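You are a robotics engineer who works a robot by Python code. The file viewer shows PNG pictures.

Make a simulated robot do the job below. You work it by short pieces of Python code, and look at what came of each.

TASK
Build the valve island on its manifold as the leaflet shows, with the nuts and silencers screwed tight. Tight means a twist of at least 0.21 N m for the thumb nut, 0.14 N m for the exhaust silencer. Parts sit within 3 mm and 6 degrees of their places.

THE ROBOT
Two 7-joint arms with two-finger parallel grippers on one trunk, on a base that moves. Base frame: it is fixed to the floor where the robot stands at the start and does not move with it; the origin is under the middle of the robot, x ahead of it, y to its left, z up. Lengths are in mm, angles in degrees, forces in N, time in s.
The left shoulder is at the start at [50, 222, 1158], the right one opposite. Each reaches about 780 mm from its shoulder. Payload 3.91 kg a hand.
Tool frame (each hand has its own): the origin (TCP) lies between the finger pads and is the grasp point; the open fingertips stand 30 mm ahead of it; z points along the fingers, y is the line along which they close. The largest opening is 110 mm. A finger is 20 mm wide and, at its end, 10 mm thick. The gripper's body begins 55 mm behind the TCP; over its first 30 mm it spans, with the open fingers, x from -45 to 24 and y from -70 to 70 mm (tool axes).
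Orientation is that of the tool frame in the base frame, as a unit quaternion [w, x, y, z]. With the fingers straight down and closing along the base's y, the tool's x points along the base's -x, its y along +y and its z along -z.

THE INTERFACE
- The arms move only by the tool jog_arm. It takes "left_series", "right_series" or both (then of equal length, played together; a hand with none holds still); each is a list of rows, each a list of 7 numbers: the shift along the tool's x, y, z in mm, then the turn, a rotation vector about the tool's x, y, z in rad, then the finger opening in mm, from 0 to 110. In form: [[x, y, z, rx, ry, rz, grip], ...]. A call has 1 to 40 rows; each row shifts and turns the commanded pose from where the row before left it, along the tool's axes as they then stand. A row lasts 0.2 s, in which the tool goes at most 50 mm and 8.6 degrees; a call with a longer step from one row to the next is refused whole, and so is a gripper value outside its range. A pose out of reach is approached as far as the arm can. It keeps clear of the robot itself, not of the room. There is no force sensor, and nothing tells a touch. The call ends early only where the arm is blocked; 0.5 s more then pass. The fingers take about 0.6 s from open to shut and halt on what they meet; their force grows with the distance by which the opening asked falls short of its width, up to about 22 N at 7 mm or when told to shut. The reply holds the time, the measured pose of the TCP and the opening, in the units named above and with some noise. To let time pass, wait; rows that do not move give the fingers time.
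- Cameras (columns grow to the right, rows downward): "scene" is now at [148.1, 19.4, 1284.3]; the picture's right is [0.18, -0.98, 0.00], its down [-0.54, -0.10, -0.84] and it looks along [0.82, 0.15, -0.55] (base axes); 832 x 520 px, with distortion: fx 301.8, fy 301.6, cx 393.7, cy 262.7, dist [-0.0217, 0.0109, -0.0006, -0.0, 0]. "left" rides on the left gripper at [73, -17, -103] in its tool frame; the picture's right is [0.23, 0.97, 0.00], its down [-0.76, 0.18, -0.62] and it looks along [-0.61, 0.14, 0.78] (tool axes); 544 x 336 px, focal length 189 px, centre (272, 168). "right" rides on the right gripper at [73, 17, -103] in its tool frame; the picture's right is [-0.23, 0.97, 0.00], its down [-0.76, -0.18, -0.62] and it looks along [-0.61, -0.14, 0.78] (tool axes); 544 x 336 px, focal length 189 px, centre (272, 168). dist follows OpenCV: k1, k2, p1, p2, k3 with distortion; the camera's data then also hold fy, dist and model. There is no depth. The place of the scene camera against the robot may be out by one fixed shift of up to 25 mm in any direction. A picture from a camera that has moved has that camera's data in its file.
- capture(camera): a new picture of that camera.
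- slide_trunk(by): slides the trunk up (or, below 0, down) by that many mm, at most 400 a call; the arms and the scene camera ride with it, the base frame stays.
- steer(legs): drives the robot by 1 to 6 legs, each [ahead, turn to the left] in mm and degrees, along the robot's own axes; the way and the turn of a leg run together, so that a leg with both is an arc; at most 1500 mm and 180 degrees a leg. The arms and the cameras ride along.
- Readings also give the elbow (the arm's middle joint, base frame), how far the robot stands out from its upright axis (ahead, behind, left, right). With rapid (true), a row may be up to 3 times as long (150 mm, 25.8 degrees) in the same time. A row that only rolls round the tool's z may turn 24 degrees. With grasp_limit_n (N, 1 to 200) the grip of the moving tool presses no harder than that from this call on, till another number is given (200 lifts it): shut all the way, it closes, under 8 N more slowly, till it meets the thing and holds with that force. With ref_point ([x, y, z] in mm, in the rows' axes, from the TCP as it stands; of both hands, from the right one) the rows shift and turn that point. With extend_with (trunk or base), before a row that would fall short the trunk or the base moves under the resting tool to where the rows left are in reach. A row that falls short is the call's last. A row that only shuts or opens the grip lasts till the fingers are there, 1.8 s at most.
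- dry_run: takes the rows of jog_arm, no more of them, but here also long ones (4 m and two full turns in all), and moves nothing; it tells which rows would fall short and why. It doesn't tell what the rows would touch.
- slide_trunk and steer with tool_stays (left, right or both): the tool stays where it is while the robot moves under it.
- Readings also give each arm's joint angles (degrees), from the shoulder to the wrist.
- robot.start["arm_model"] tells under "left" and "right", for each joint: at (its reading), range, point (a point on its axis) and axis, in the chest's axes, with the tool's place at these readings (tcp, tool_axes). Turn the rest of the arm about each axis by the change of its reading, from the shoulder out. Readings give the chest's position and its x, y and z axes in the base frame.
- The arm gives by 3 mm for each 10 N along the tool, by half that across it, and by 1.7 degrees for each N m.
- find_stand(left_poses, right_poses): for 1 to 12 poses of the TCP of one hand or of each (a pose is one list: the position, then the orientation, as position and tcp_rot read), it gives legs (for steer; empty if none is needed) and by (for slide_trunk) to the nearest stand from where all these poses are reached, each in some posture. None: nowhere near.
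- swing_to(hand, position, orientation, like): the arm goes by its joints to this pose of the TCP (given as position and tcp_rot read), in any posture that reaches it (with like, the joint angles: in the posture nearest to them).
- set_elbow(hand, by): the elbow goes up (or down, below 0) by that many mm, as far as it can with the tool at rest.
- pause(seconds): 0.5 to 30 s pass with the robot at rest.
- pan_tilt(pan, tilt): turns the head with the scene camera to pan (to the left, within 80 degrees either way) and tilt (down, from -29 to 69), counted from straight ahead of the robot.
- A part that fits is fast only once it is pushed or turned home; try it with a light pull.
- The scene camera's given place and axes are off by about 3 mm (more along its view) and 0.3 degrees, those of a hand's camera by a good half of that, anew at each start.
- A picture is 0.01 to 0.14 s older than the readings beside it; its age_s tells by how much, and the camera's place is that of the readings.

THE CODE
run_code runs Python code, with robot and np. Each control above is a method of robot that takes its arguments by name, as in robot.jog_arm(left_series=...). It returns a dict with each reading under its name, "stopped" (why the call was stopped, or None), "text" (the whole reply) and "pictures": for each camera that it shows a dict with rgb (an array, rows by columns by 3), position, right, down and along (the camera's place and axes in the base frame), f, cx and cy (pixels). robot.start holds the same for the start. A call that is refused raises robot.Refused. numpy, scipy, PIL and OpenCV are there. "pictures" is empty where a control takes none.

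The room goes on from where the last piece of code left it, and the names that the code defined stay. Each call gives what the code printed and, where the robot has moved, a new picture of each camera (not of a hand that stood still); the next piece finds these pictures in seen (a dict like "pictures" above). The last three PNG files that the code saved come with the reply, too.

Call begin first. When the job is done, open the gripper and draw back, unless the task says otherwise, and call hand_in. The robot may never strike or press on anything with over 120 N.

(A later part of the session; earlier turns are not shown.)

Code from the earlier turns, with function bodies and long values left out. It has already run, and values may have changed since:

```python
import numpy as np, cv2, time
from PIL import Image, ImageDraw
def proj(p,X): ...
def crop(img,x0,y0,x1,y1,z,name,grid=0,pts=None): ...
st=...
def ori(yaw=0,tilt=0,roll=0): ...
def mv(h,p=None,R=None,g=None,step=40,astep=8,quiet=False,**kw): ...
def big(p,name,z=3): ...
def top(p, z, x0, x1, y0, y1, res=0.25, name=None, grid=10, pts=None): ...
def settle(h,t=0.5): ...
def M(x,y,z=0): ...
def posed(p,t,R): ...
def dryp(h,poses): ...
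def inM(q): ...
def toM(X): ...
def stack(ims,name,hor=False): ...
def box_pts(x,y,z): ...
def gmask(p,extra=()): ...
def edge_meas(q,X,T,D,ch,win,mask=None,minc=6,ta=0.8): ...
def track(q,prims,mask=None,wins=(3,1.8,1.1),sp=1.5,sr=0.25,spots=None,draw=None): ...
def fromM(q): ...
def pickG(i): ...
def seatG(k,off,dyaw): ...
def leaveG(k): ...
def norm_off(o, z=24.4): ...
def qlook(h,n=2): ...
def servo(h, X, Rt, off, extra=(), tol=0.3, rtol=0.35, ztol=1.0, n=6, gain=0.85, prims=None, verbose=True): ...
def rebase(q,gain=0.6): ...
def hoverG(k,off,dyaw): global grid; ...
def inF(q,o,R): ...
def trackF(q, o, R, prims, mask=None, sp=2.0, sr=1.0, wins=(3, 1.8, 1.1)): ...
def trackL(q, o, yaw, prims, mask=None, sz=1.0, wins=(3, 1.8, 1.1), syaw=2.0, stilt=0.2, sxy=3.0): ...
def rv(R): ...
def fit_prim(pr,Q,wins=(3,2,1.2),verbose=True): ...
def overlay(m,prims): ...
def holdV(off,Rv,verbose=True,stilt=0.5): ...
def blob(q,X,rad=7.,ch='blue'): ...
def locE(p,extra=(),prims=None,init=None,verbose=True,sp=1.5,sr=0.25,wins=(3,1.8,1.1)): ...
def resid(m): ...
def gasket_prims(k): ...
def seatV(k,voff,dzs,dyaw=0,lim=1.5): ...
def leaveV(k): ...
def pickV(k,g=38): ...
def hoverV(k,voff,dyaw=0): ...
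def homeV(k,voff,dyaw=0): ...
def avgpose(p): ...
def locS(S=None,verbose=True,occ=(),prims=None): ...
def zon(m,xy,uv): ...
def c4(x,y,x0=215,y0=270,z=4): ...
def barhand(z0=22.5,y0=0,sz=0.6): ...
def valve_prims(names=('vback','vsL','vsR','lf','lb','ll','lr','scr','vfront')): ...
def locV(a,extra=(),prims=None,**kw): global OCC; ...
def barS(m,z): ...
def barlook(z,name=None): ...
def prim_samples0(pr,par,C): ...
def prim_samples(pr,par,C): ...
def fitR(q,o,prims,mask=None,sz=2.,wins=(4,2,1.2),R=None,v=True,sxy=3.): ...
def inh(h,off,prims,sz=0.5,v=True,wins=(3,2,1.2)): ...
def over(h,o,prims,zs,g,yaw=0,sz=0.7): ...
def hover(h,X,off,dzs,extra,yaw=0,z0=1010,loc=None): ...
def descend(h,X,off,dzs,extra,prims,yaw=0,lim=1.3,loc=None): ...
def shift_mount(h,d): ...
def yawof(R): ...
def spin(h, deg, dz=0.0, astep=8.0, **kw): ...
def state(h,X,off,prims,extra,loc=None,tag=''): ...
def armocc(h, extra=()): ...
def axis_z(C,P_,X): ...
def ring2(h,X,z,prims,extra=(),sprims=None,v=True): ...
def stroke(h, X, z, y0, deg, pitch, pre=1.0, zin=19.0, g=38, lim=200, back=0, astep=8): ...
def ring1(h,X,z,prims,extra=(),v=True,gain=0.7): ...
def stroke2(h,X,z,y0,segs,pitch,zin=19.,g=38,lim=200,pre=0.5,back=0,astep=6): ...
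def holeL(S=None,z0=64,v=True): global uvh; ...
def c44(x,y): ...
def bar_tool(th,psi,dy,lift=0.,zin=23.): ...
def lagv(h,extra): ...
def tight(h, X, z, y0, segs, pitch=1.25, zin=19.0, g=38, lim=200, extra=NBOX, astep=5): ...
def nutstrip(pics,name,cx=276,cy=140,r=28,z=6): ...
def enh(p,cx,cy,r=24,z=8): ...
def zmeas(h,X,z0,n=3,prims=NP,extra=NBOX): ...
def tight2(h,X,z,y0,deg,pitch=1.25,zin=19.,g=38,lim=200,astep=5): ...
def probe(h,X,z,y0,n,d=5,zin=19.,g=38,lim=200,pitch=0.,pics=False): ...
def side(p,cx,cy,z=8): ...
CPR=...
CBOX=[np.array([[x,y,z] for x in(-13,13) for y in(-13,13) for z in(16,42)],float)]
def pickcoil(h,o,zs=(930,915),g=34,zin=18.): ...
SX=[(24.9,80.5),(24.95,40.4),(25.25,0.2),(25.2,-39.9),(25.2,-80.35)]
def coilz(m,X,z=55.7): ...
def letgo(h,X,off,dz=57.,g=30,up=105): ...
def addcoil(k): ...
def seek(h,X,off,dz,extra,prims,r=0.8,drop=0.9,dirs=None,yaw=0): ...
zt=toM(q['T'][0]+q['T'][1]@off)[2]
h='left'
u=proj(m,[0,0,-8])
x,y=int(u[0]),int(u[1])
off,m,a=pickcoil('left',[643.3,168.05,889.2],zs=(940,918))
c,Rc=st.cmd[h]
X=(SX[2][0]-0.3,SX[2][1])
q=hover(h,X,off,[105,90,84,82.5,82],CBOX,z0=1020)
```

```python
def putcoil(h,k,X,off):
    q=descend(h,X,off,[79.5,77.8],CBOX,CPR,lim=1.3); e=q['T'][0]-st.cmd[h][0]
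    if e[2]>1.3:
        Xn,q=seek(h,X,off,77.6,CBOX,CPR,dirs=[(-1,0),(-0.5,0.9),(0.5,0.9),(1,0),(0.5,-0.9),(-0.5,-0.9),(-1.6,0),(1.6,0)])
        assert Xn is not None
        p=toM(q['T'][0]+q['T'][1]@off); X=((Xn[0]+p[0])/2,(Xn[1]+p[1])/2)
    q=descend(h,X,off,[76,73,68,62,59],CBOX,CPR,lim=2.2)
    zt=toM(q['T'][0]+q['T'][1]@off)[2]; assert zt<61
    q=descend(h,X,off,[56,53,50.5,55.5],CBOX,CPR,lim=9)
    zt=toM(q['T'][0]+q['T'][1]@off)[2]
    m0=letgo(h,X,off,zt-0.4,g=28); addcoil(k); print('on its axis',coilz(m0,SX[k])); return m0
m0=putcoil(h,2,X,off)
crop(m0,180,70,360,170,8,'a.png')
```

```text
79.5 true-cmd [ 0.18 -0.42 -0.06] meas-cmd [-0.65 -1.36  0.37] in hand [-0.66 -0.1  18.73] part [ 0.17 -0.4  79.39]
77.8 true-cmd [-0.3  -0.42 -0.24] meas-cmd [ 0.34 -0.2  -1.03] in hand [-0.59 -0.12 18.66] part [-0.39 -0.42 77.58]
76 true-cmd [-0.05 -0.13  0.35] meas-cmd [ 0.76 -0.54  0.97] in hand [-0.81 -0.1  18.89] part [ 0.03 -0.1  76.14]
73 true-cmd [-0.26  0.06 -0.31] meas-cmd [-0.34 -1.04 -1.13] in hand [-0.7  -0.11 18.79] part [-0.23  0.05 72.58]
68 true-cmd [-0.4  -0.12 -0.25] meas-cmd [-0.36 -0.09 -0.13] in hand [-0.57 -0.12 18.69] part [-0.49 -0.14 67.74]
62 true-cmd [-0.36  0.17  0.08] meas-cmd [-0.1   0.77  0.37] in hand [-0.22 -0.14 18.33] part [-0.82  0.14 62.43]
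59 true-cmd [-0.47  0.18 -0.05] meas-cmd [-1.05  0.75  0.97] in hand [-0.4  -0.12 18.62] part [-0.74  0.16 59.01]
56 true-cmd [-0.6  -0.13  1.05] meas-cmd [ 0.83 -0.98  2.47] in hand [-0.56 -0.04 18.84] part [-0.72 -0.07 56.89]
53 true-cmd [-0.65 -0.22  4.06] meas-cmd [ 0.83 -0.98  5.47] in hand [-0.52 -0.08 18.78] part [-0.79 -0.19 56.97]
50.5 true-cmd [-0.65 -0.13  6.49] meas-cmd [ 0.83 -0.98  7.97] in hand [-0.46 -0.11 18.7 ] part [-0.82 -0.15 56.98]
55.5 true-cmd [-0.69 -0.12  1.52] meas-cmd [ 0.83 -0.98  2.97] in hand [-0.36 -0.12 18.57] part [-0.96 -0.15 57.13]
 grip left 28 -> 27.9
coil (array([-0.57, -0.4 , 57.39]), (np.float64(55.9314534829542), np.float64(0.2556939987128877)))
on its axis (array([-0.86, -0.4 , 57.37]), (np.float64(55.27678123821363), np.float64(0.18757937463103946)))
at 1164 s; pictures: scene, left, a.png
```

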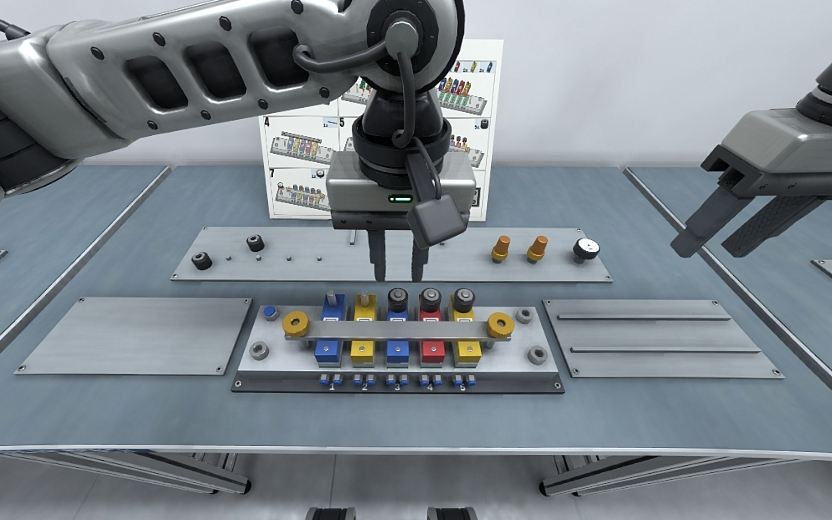

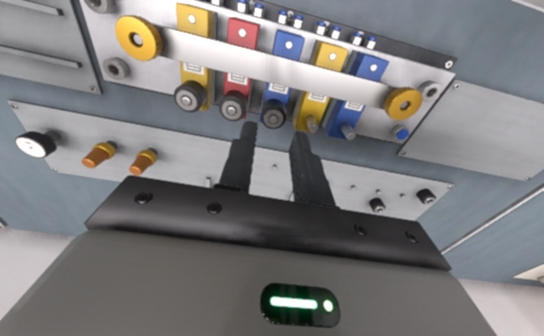

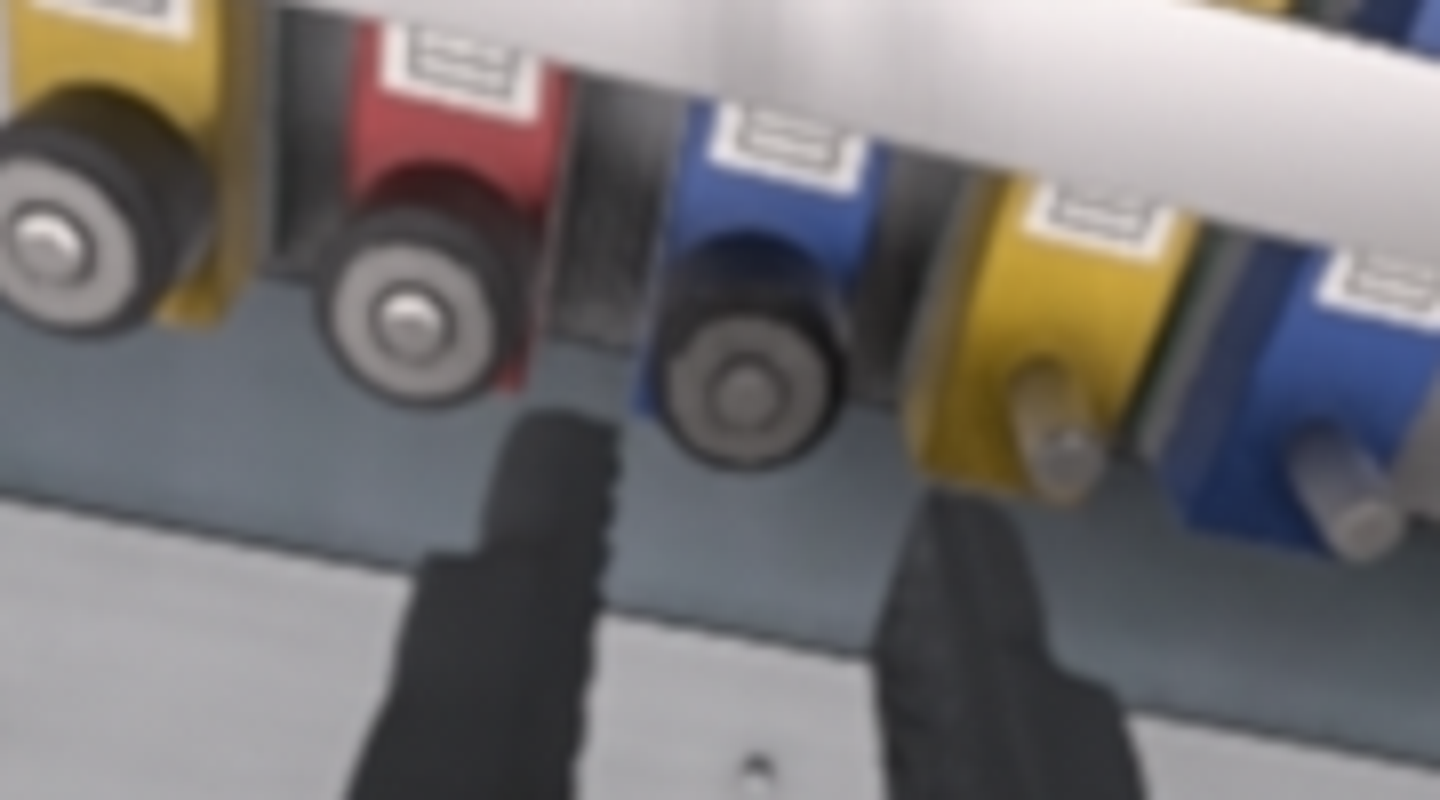

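```python
def fetchcoil(h,o0):
    c,Rc=st.cmd[h]; mv(h,[c[0],c[1],1022],ori(0),g=34,step=20,quiet=True)
    mv(h,[o0[0],o0[1],1015],ori(0),g=34,step=40,quiet=True)
    mv(h,[o0[0],o0[1],965],ori(0),step=20,quiet=True); settle(h); a=qlook(h,3)
    o,m=fitR(posed(a,*a['cmd']),[o0[0],o0[1],889.3],CPR,gmask(a),sz=0.3,wins=(5,3,1.5))
    assert m['n']>55 and m['rms']<0.4 and np.linalg.norm(o[:2]-o0)<6
    off,m,a=pickcoil(h,o,zs=(940,918)); assert 22.5<st.w[h]<24.5
    c,Rc=st.cmd[h]; mv(h,[c[0],c[1],1020],Rc,step=20,quiet=True); return off
off=fetchcoil('left',np.array([640,238]))
X=(SX[1][0]-0.5,SX[1][1])
q=hover(h,X,off,[105,90,84,82.5,82],CBOX,z0=1020)
m0=putcoil(h,1,X,off)
crop(m0,180,70,360,170,8,'a.png')
```

```text
ring [637.63 240.03 889.25] 72 0.14 [0.12 0.07 0.28]
ring [638.23 240.99 889.16] 72 0.14 [0.18 0.08 0.37]
  meas-cmd [ 0.24 -2.33  0.1 ]
ring [638.37 240.58 888.73] 71 0.29 [0.19 0.07 0.34]
  meas-cmd [ 1.35 -1.1  -0.1 ]
 in hand [-0.41 -0.3  18.08] 72 0.33 [0.21 0.08 0.36]
 grip left 0 -> 23.8
 in hand [-0.38 -0.09 18.18] 72 0.29 [0.18 0.07 0.32]
 in hand [-0.37 -0.12 18.35] 72 0.22 [0.18 0.07 0.31]
105 part [  0.07   0.79 105.63] rot [ 0.01 -0.04 -0.23] n 187 mad 0.20 sd [0.3  0.43 0.14]
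90 part [ 0.28 -0.58 89.59] rot [-0.01 -0.06 -0.23] n 181 mad 0.21 sd [0.27 0.4  0.13]
84 part [ 0.25 -0.5  83.29] rot [-0.07 -0.03  0.29] n 174 mad 0.19 sd [0.26 0.39 0.13]
82.5 part [ 0.27  0.51 83.18] rot [-0.07 -0.04  0.28] n 169 mad 0.20 sd [0.26 0.39 0.12]
82 part [ 0.19  0.36 82.05] rot [-0.04 -0.06 -0.22] n 169 mad 0.21 sd [0.26 0.38 0.12]
79.5 true-cmd [ 0.45 -0.3   0.27] meas-cmd [ 0.66 -0.61  0.51] in hand [-0.54 -0.1  18.64] part [ 0.63 -0.31 79.48]
77.8 true-cmd [0.07 0.06 0.84] meas-cmd [-0.2  -0.66  1.41] in hand [-0.39 -0.04 18.49] part [ 0.06  0.11 78.5 ]
76 true-cmd [-0.32 -0.12 -0.32] meas-cmd [-0.9  -0.23 -0.09] in hand [-0.36 -0.06 18.42] part [-0.35 -0.04 75.6 ]
73 true-cmd [-0.13 -0.33  0.55] meas-cmd [ 0.46 -1.59  0.51] in hand [-0.47 -0.06 18.56] part [-0.09 -0.21 73.33]
68 true-cmd [-0.12  0.4  -0.03] meas-cmd [ 0.07 -0.11  0.91] in hand [-0.4  -0.07 18.56] part [-0.12  0.42 67.75]
62 true-cmd [-0.2  -0.09  0.49] meas-cmd [-0.69 -1.24  0.51] in hand [-0.3  -0.06 18.46] part [-0.29 -0.03 62.38]
59 true-cmd [-0.36  0.05  0.49] meas-cmd [ 0.43 -0.33  0.41] in hand [-0.28 -0.05 18.51] part [-0.47  0.1  59.33]
56 true-cmd [-0.35  0.06  0.81] meas-cmd [ 0.01 -1.35  0.41] in hand [-0.38 -0.08 18.62] part [-0.35  0.11 56.53]
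53 true-cmd [-0.43  0.02  3.88] meas-cmd [-0.02 -1.45  3.41] in hand [-0.36 -0.09 18.61] part [-0.42  0.06 56.62]
50.5 true-cmd [-0.3  -0.6   5.28] meas-cmd [-0.05 -1.54  5.91] in hand [-0.37 -0.03 18.6 ] part [-0.28 -0.36 55.53]
55.5 true-cmd [-0.35  0.01  1.13] meas-cmd [-0.05 -1.54  0.91] in hand [-0.34 -0.14 18.55] part [-0.37  0.03 56.43]
 grip left 28 -> 27.9
coil (array([-0.29, -0.07, 56.94]), (np.float64(56.250069870371334), np.float64(0.0005672002081219308)))
on its axis (array([-0.77, -0.07, 56.89]), (np.float64(55.14599872998201), np.float64(0.11639300836037622)))
at 1206 s; pictures: scene, left, a.png
```

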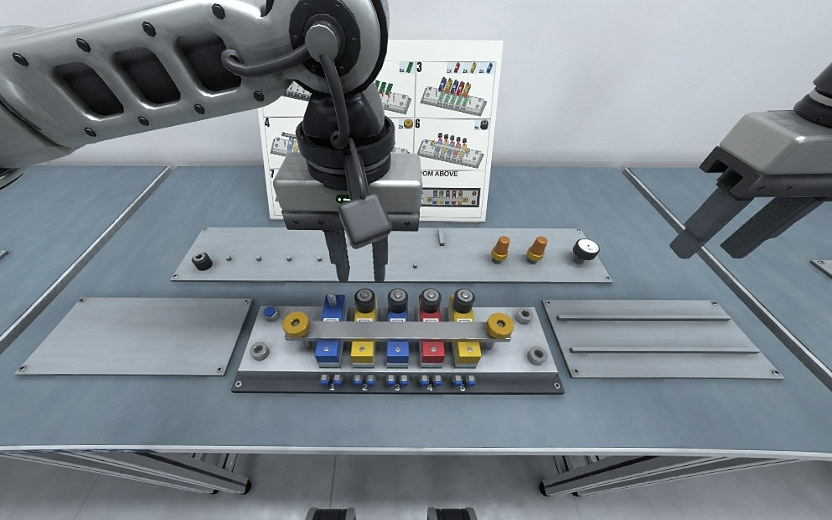

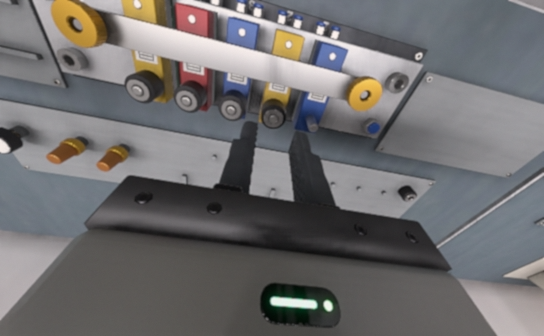

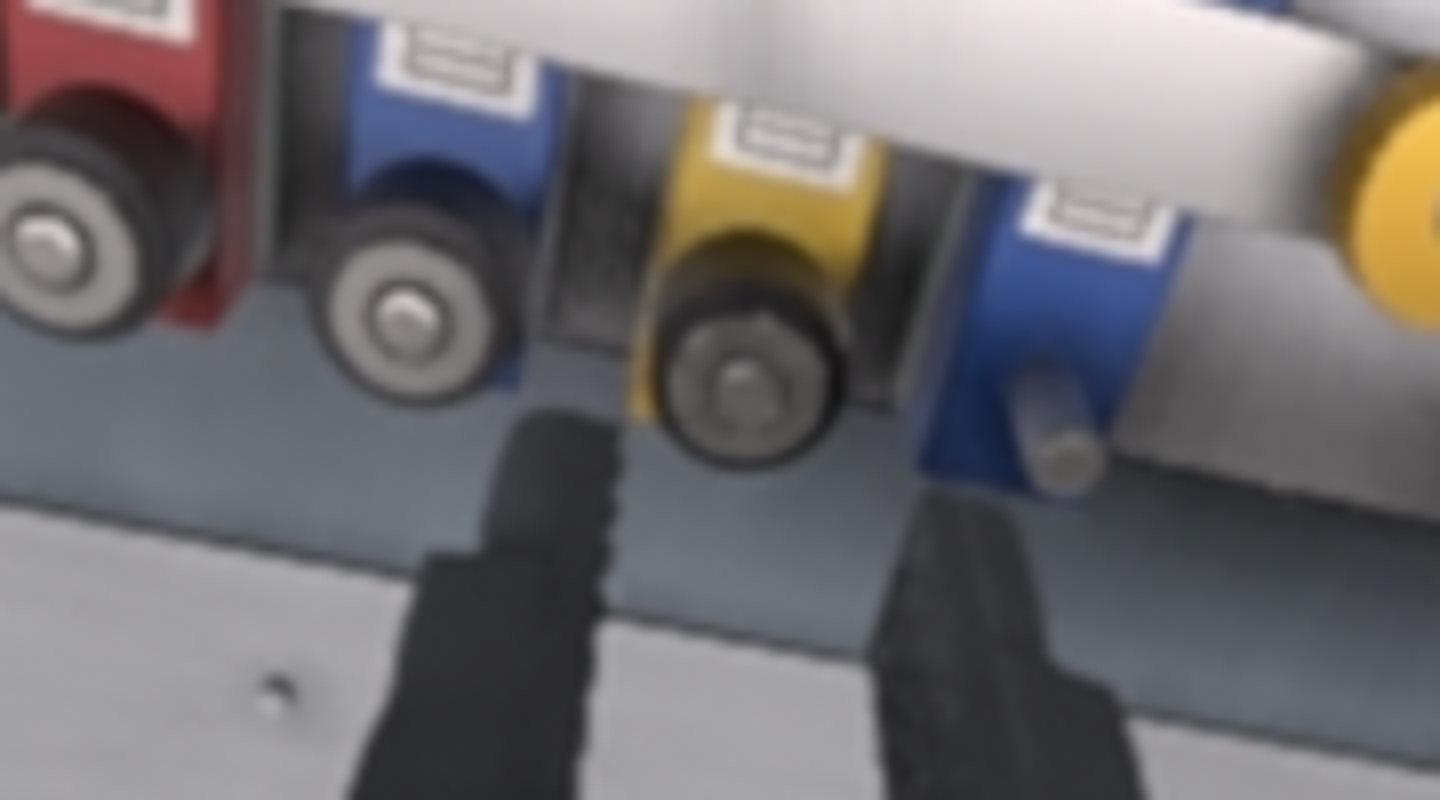

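```python
off=fetchcoil('left',np.array([598,318]))
X=(SX[0][0]-0.6,SX[0][1])
q=hover(h,X,off,[105,90,84,82.5,82],CBOX,z0=1020)
m0=putcoil(h,0,X,off)
crop(m0,150,70,330,170,8,'a.png')
```

```text
ring [598.75 316.19 889.34] 72 0.25 [0.13 0.08 0.28]
ring [598.43 316.17 889.22] 72 0.23 [0.18 0.08 0.38]
  meas-cmd [-1.25 -1.21 -0.9 ]
ring [598.28 316.2  889.04] 72 0.29 [0.18 0.08 0.34]
  meas-cmd [-0.77  0.01  0.6 ]
 in hand [ 0.23  0.12 18.1 ] 70 0.23 [0.2  0.08 0.35]
 grip left 0 -> 24.0
 in hand [ 0.22 -0.07 18.3 ] 70 0.24 [0.18 0.07 0.31]
 in hand [ 0.26 -0.08 18.46] 72 0.24 [0.18 0.08 0.31]
105 part [ -0.76  -1.09 103.69] rot [ 0.17  0.43 -0.23] n 158 mad 0.19 sd [0.33 0.39 0.21]
90 part [ 0.15 -0.04 90.46] rot [-0.2   0.12  0.09] n 145 mad 0.21 sd [0.3  0.4  0.23]
84 part [ 0.03 -0.31 83.68] rot [-0.1   0.1   0.11] n 135 mad 0.19 sd [0.28 0.48 0.41]
82.5 part [ 0.68  0.22 82.24] rot [-0.14  0.09  0.1 ] n 133 mad 0.18 sd [0.27 0.47 0.4 ]
82 part [ 0.69  0.17 82.22] rot [-0.12  0.09  0.09] n 134 mad 0.21 sd [0.27 0.48 0.4 ]
79.5 true-cmd [-0.39  0.24  0.09] meas-cmd [-1.91 -0.72  1.19] in hand [ 0.15 -0.05 18.69] part [-0.17  0.25 79.37]
77.8 true-cmd [-0.41  0.84  0.34] meas-cmd [-0.98  1.3   0.39] in hand [ 0.37 -0.11 18.41] part [-0.39  0.77 78.19]
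76 true-cmd [-0.24  0.57 -0.32] meas-cmd [-0.87 -0.41  0.69] in hand [ 0.22 -0.11 18.53] part [-0.09  0.52 75.61]
73 true-cmd [-0.16  0.39 -0.97] meas-cmd [-0.38  1.22 -0.21] in hand [ 0.26 -0.05 18.52] part [-0.05  0.43 71.97]
68 true-cmd [-0.16  0.44 -1.  ] meas-cmd [-0.52  0.43  1.19] in hand [ 0.3  -0.07 18.54] part [-0.1   0.42 66.92]
62 true-cmd [-0.19  0.15 -0.62] meas-cmd [ 0.01  0.79 -0.31] in hand [ 0.55 -0.09 18.28] part [-0.37  0.14 61.56]
59 true-cmd [-0.03  0.32 -0.64] meas-cmd [-0.4  -0.55 -0.01] in hand [ 0.48  0.02 18.44] part [-0.14  0.4  58.38]
56 true-cmd [-0.17 -0.01  0.2 ] meas-cmd [-1.17 -0.    1.29] in hand [ 0.63 -0.11 18.32] part [-0.44 -0.02 56.34]
53 true-cmd [-0.13  0.3   2.6 ] meas-cmd [-1.17 -0.    4.29] in hand [ 0.53 -0.15 18.37] part [-0.28  0.25 55.69]
50.5 true-cmd [-0.3   0.    5.56] meas-cmd [-1.2  -0.1   6.79] in hand [ 0.57 -0.12 18.32] part [-0.43 -0.01 56.19]
55.5 true-cmd [-0.2   0.29  0.46] meas-cmd [-1.14  0.09  1.79] in hand [ 0.57 -0.13 18.31] part [-0.37  0.22 56.11]
 grip left 28 -> 27.6
coil (array([-0.04, -0.17, 57.09]), (np.float64(56.91579298611518), np.float64(0.15838335587721408)))
on its axis (array([-0.62, -0.17, 57.06]), (np.float64(55.63674137074415), np.float64(0.015801445701131206)))
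at 1247 s; pictures: scene, left, a.png
```

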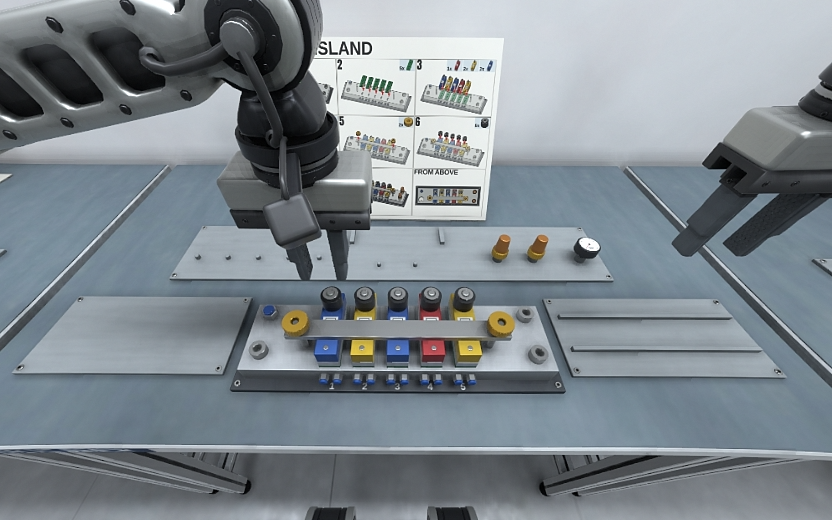

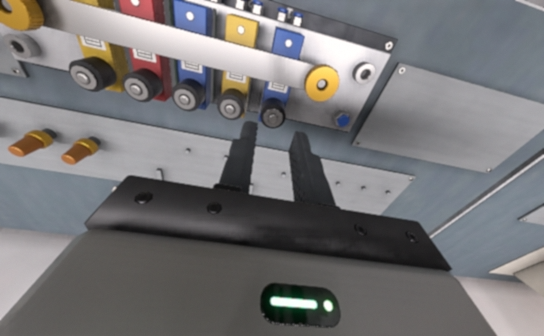

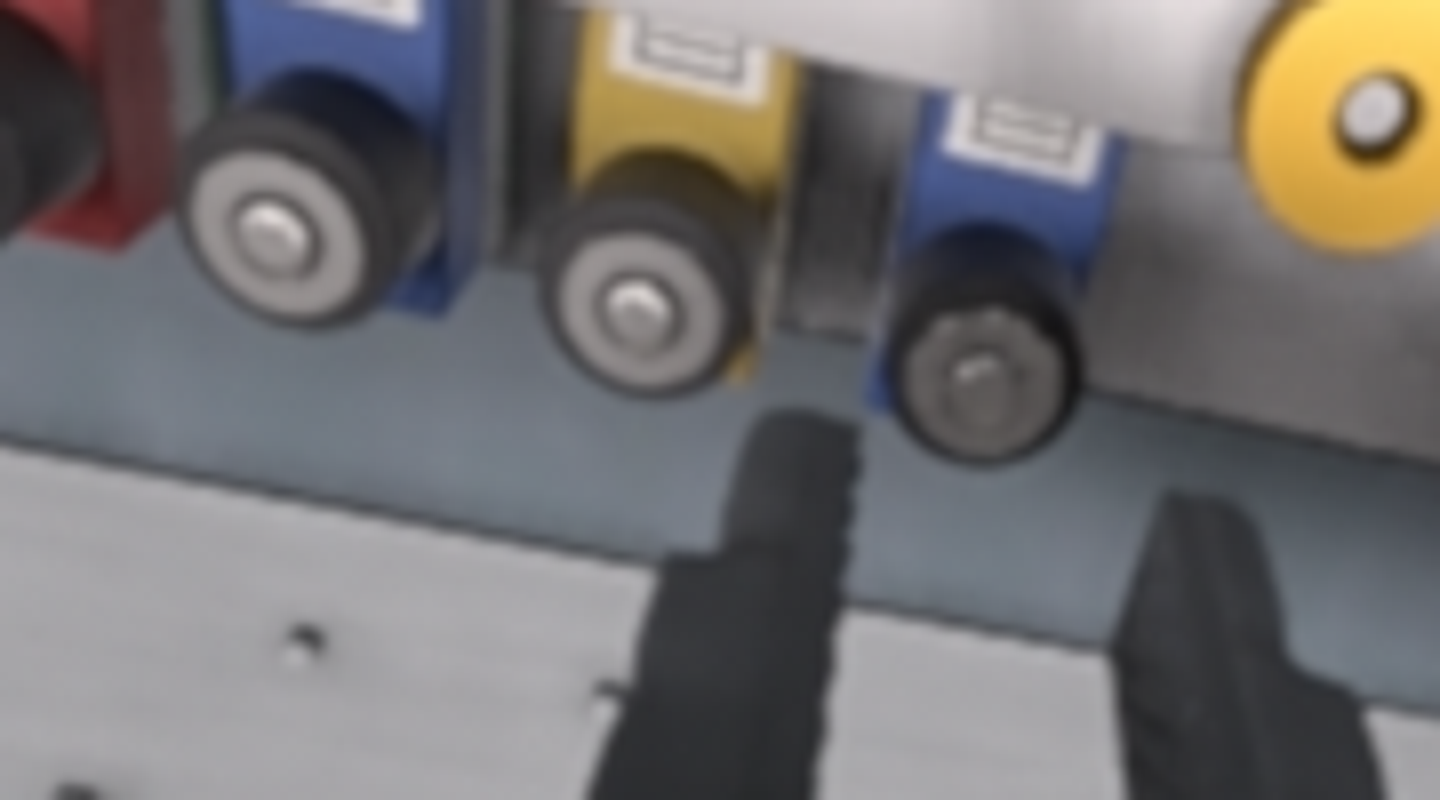

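```python
c,Rc=st.cmd['left']; mv('left',[c[0],c[1],1040],ori(0),step=25,quiet=True); mv('left',[420,420,1060],ori(0),g=44,step=40,quiet=True)
h='right'
print(dryp(h,[([500,-100,1030],ori(0)),(M(-24,168,130),ori(0)),(M(-24,168,45),ori(0))]))
GP=[]
for P in ([540,-280,985],[575,-318,975],[607,-318,975],[607,-240,985],[570,-210,985],[607,-178,985]):
    mv(h,P,ori(0),g=70,step=25,quiet=True); settle(h); GP.append(qlook(h,5))
def tile(p,X,r=34,z=7,gam=0.8):
    q=avgpose(p); u=proj(q,X); x,y=int(u[0]),int(u[1]); g=cv2.copyMakeBorder(p['rgb'],r,r,r,r,0)[y:y+2*r,x:x+2*r][::-1,::-1]
    return cv2.resize((255*(g/255.)**gam).astype(np.uint8),None,fx=z,fy=z,interpolation=cv2.INTER_CUBIC)
stack([np.hstack([tile(p,[607.3,-318,892]) for p in GP[:3]]),np.hstack([tile(p,[607.3,-318,892]) for p in GP[3:]])],'a.png')
stack([np.hstack([tile(p,[607.5,-238,895]) for p in GP[:3]]),np.hstack([tile(p,[607.5,-238,895]) for p in GP[3:]])],'b.png')
```

```text
(5, 'every row is in reach')
at 1259 s; pictures: scene, right, left, a.png, b.png
```

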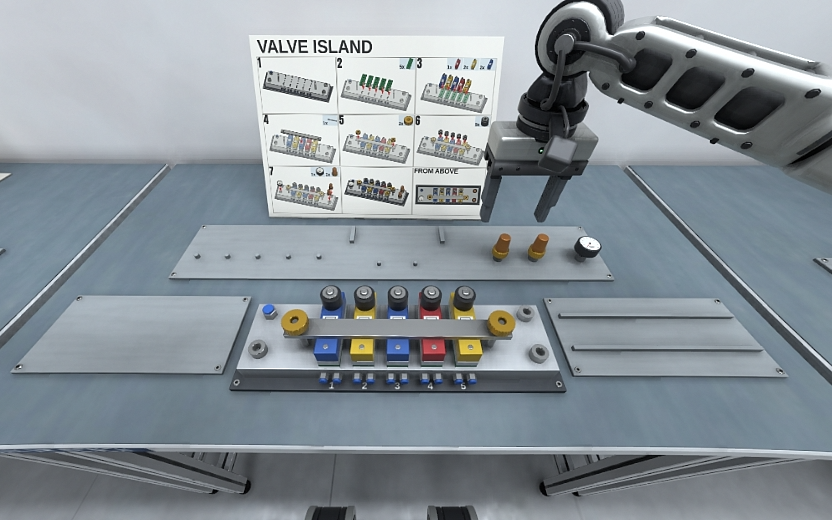

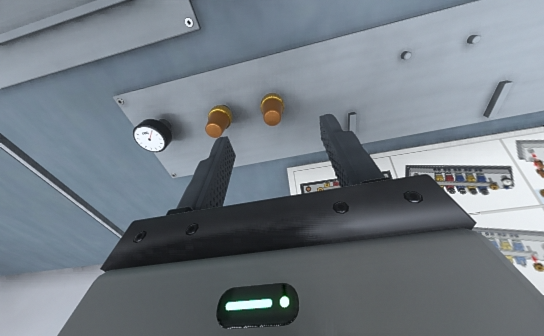

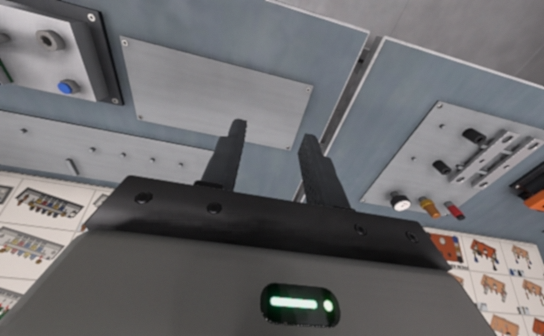

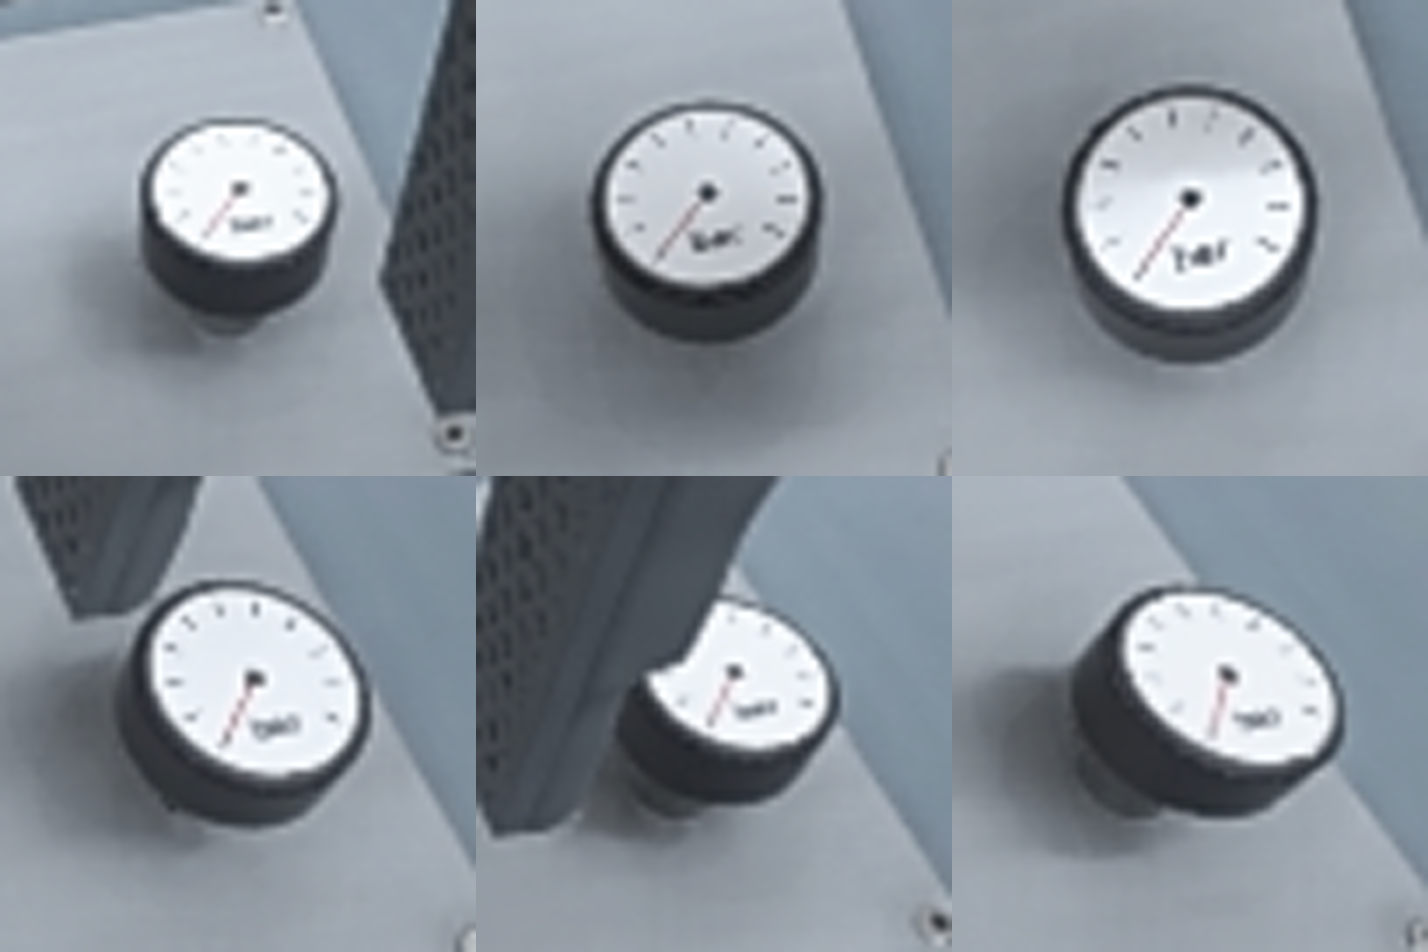

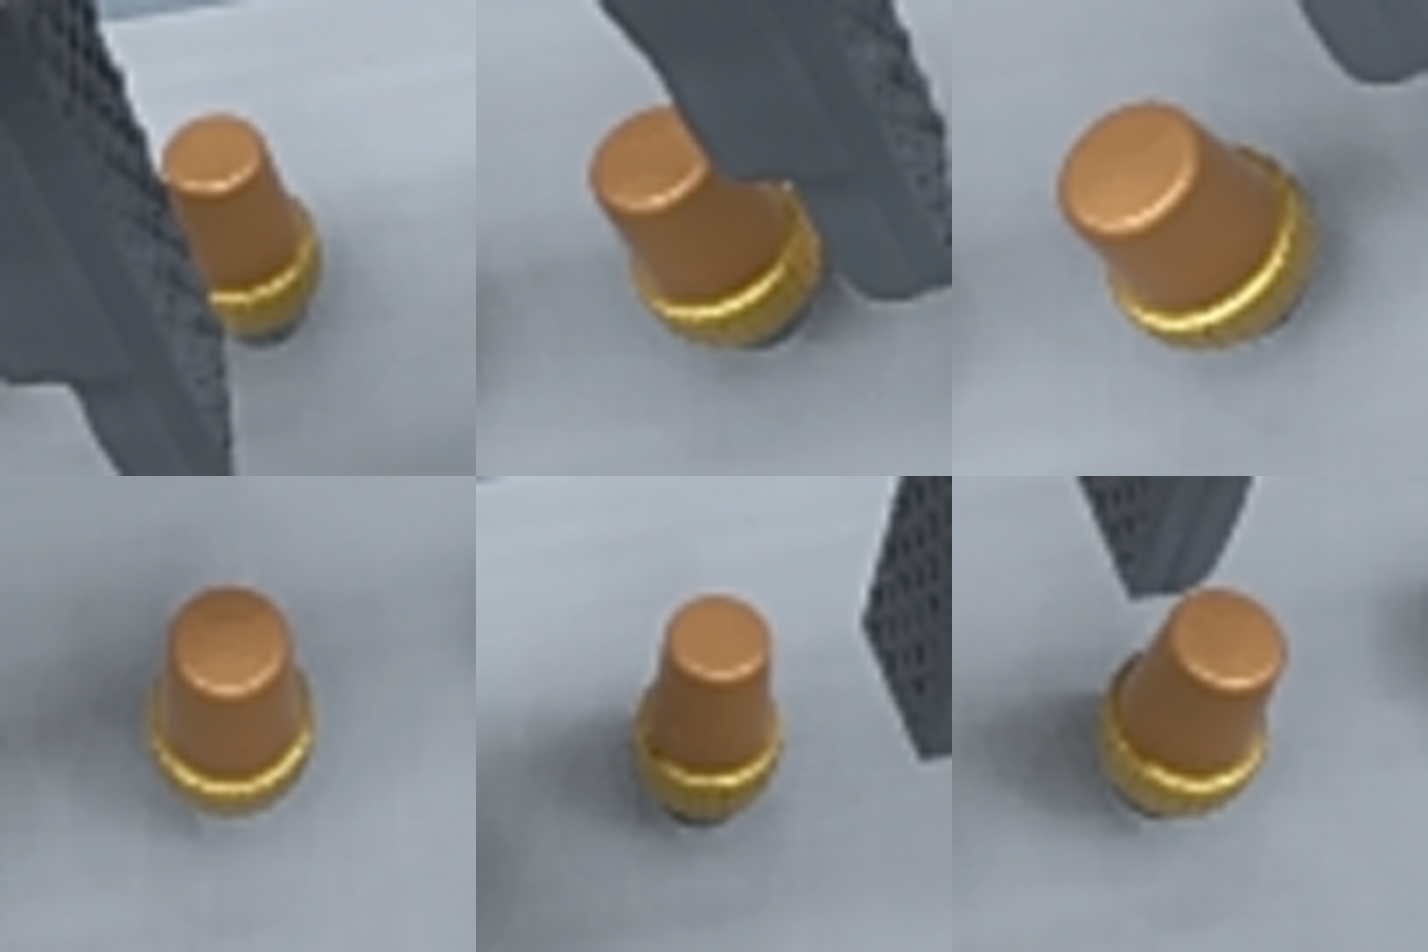

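```python
Q=[avgpose(p) for p in GP]
for q,p in zip(Q,GP): q['_ch']={}; q['mask']=gmask(p)
g0=[607.3,-318]
gp=[dict(name='dial',k='circ',p=[*g0,905,16.3],s=-1,n=30,minc=8),dict(name='far',k='arc',p=[*g0,904,18],c=180,w_=80,n=20,s=1,minc=5),dict(name='bot',k='arc',p=[*g0,891,18],c=0,w_=70,n=20,s=1,minc=5)]
for pr in gp: fit_prim(pr,Q,wins=(4,2.5,1.2))
SP_=[]
for s0 in ([607.5,-238.2],[607.6,-178.5]):
    sp=[dict(name='top',k='arc',p=[*s0,916,8],c=180,w_=85,n=16,s=-1,ch='sat',minc=3),dict(name='cbot',k='arc',p=[*s0,881,12],c=0,w_=75,n=20,s=-1,ch='yellow',minc=3),
        dict(name='ctop',k='arc',p=[*s0,889,11.5],c=0,w_=70,n=20,s=-1,ch='g',minc=6),dict(name='cone',k='arc',p=[*s0,890,10.],c=0,w_=70,n=20,s=1,ch='g',minc=6)]
    for pr in sp: fit_prim(pr,Q,wins=(4,2.5,1.2))
    SP_.append(sp)
def tile2(q,X,prims,r=34,z=7):
    u=proj(q,X); x,y=int(u[0]),int(u[1]); crop(q,x-r,y-r,x+r,y+r,z,'t.png',pts=overlay(q,prims)); return np.array(Image.open('t.png').convert('RGB'))[::-1,::-1]
stack([np.hstack([tile2(q,[*g0,892],gp) for q in (Q[0],Q[2],Q[5])]),np.hstack([tile2(q,[607.5,-238,895],SP_[0]) for q in (Q[2],Q[3],Q[4])])],'a.png')
zt=gp[0]['p']; top(Q[2],zt[2],zt[0]-22,zt[0]+22,zt[1]-22,zt[1]+22,0.06,'b.png',pts=[zt[:2]])
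```

```text
dial [ 606.65 -318.7   904.11   15.3 ] n 155 views 6 mad 0.307
far [ 606.73 -318.66  903.95   17.43] n 103 views 6 mad 0.277
bot [ 606.76 -318.69  888.79   17.45] n 109 views 6 mad 0.286
top [ 607.87 -238.69  915.8     8.14] n 67 views 6 mad 0.342
cbot [ 607.8  -238.97  878.52   11.36] n 89 views 6 mad 0.235
ctop [ 608.74 -238.59  889.25   12.56] n 81 views 6 mad 0.272
cone [ 608.46 -238.64  890.84   11.14] n 94 views 6 mad 0.250
top [ 607.98 -179.18  917.06    8.01] n 70 views 5 mad 0.216
cbot [ 608.62 -179.05  879.34   11.61] n 86 views 6 mad 0.374
ctop [ 608.57 -178.96  890.78   12.23] n 83 views 6 mad 0.261
cone [ 608.52 -178.93  891.86   10.9 ] n 90 views 5 mad 0.278
at 1259 s; pictures: t.png, a.png, b.png
```

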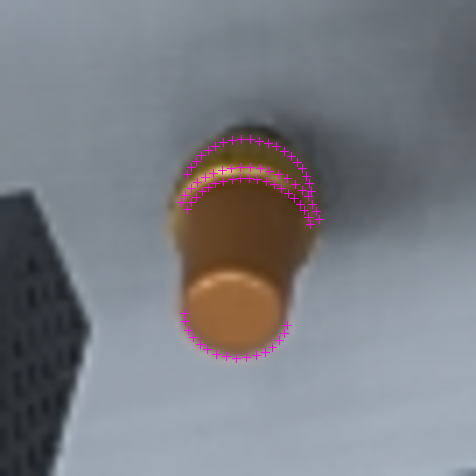

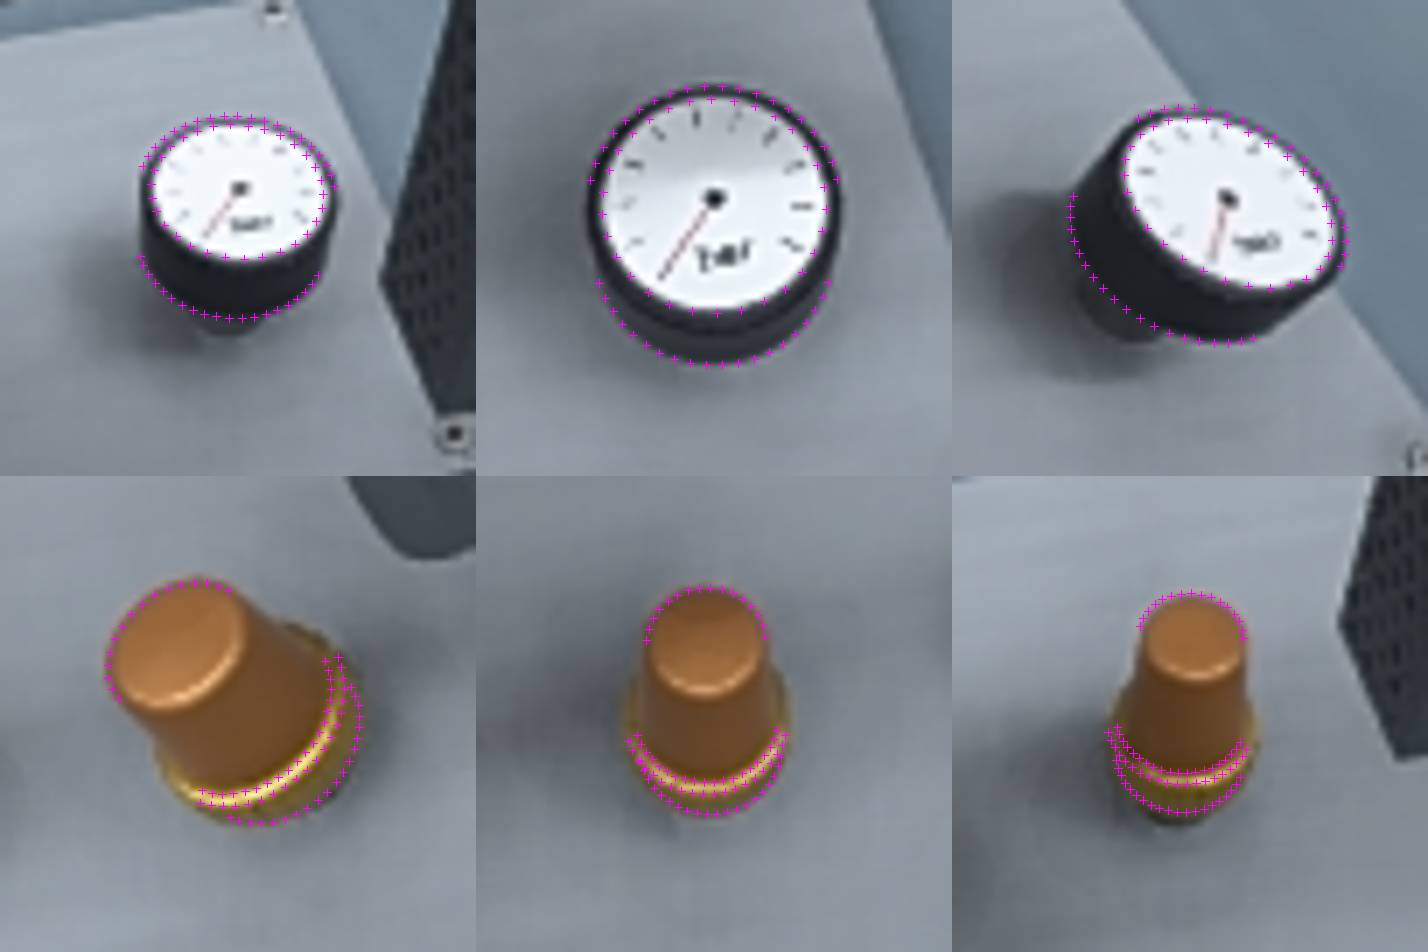

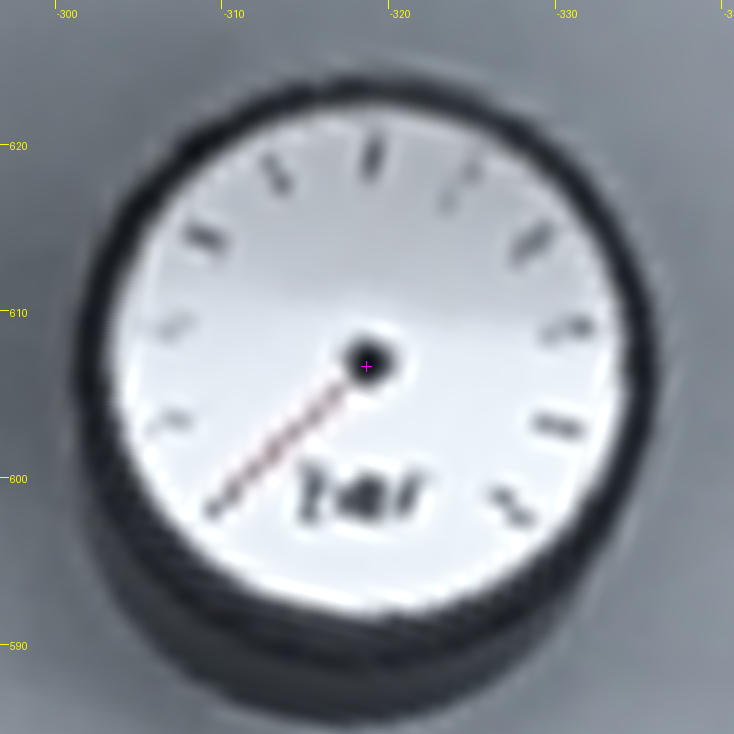

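```python
print(list(st.pics.keys()))
LP=[]
for P,tl in (([640,-150,975],0),([660,-130,965],0),([665,-90,960],0)):
    mv(h,P,ori(0,tl),g=50,step=20,quiet=True); settle(h); LP.append(qlook(h,6))
big(LP[-1],'a.png',3)
```

```text
['s0', 'L0', 'L1', 'L-115', 'L20', 'L150', 't1', 't2', 'g1', 'm1', 'm2', 'c0', 'c1', 'c2', 'c3', 'c4', 'c5', 'c6', 'c7', 'c8', 'c9', 'c10', 'c11', 'g1a', 'g1b', 'tmp', 'v0', 'v1', 'd0', 'd1', 'd2', 'd3', 'd4', 'd5', 'd6', 'd7', 'd8', 'd9', 'd10', 'd11', 'gall', 'v2', 'v3', 'v4', 'v5', 'v6', 'body1', 'body2', 'n0', 'n1', 'n2', 'n3', 't3', 't4', 't5', 't6', 'b1', 'n4', 'u1', 'u2', 'b2', 'w0', 'w1']
at 1263 s; pictures: scene, right, a.png
```

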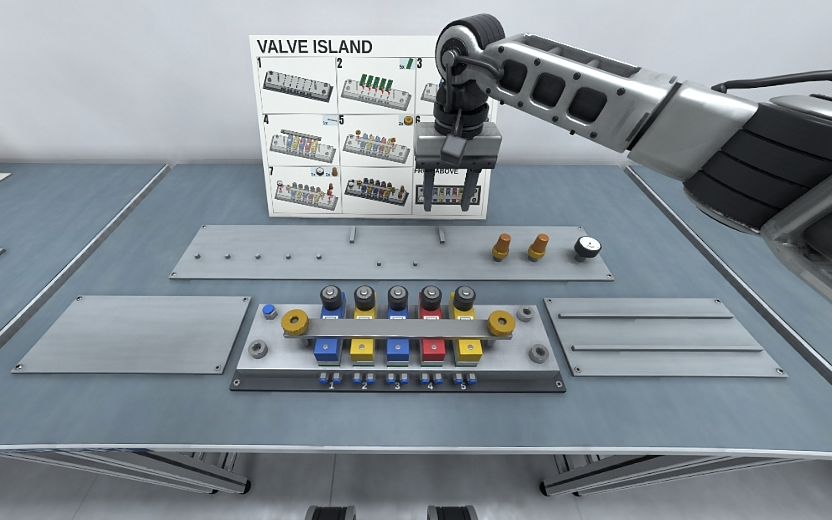

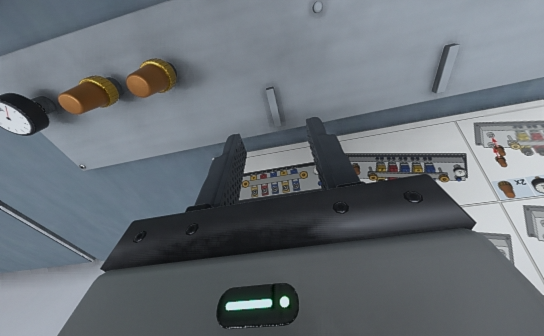

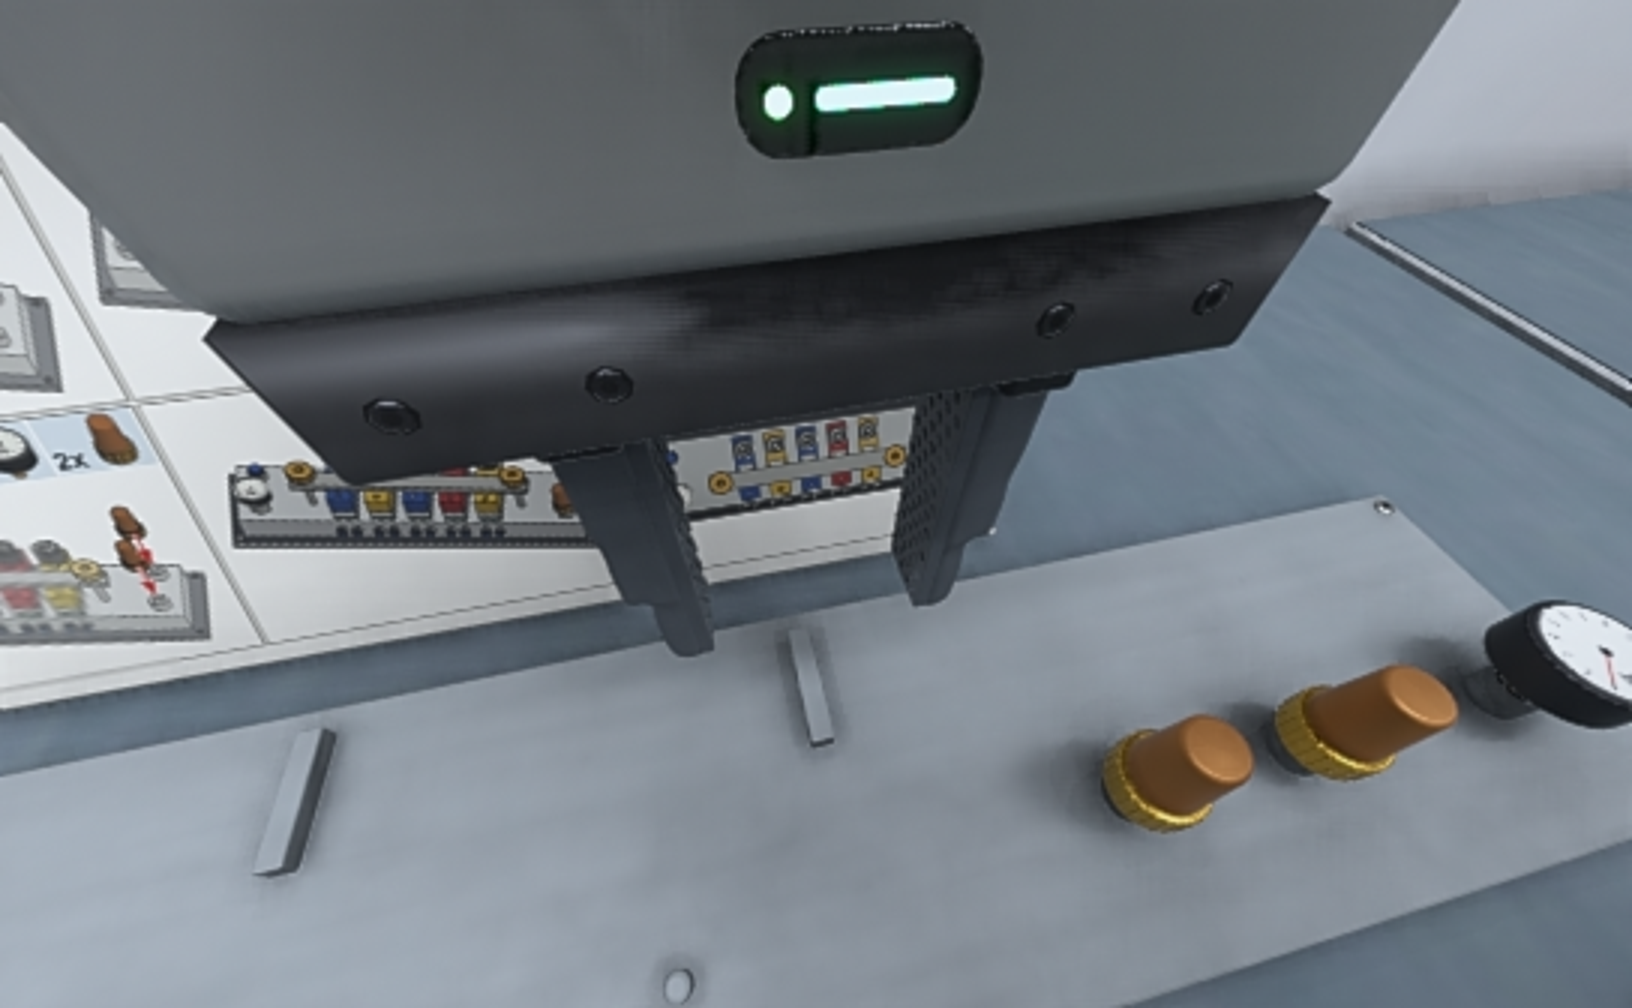

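```python
print(ori(0,20))
Rt=ori(0,20)
if Rt[0,2]<0: Rt=ori(0,-20)
print(Rt)
LP=[]
for P in ([665,-45,940],[675,-45,925],[675,55,925],[675,140,935]):
    mv(h,P,Rt,g=80,step=15,quiet=True); settle(h); LP.append(qlook(h,6))
stack([np.hstack([cv2.resize(p['rgb'][80:200,190:370][::-1,::-1],None,fx=4.5,fy=4.5,interpolation=cv2.INTER_CUBIC) for p in LP[i:i+2]]) for i in (0,2)],'a.png')
```

```text
[[-0.94  0.    0.34]
 [ 0.    1.    0.  ]
 [-0.34  0.   -0.94]]
[[-0.94  0.    0.34]
 [ 0.    1.    0.  ]
 [-0.34  0.   -0.94]]
at 1271 s; pictures: scene, right, a.png
```

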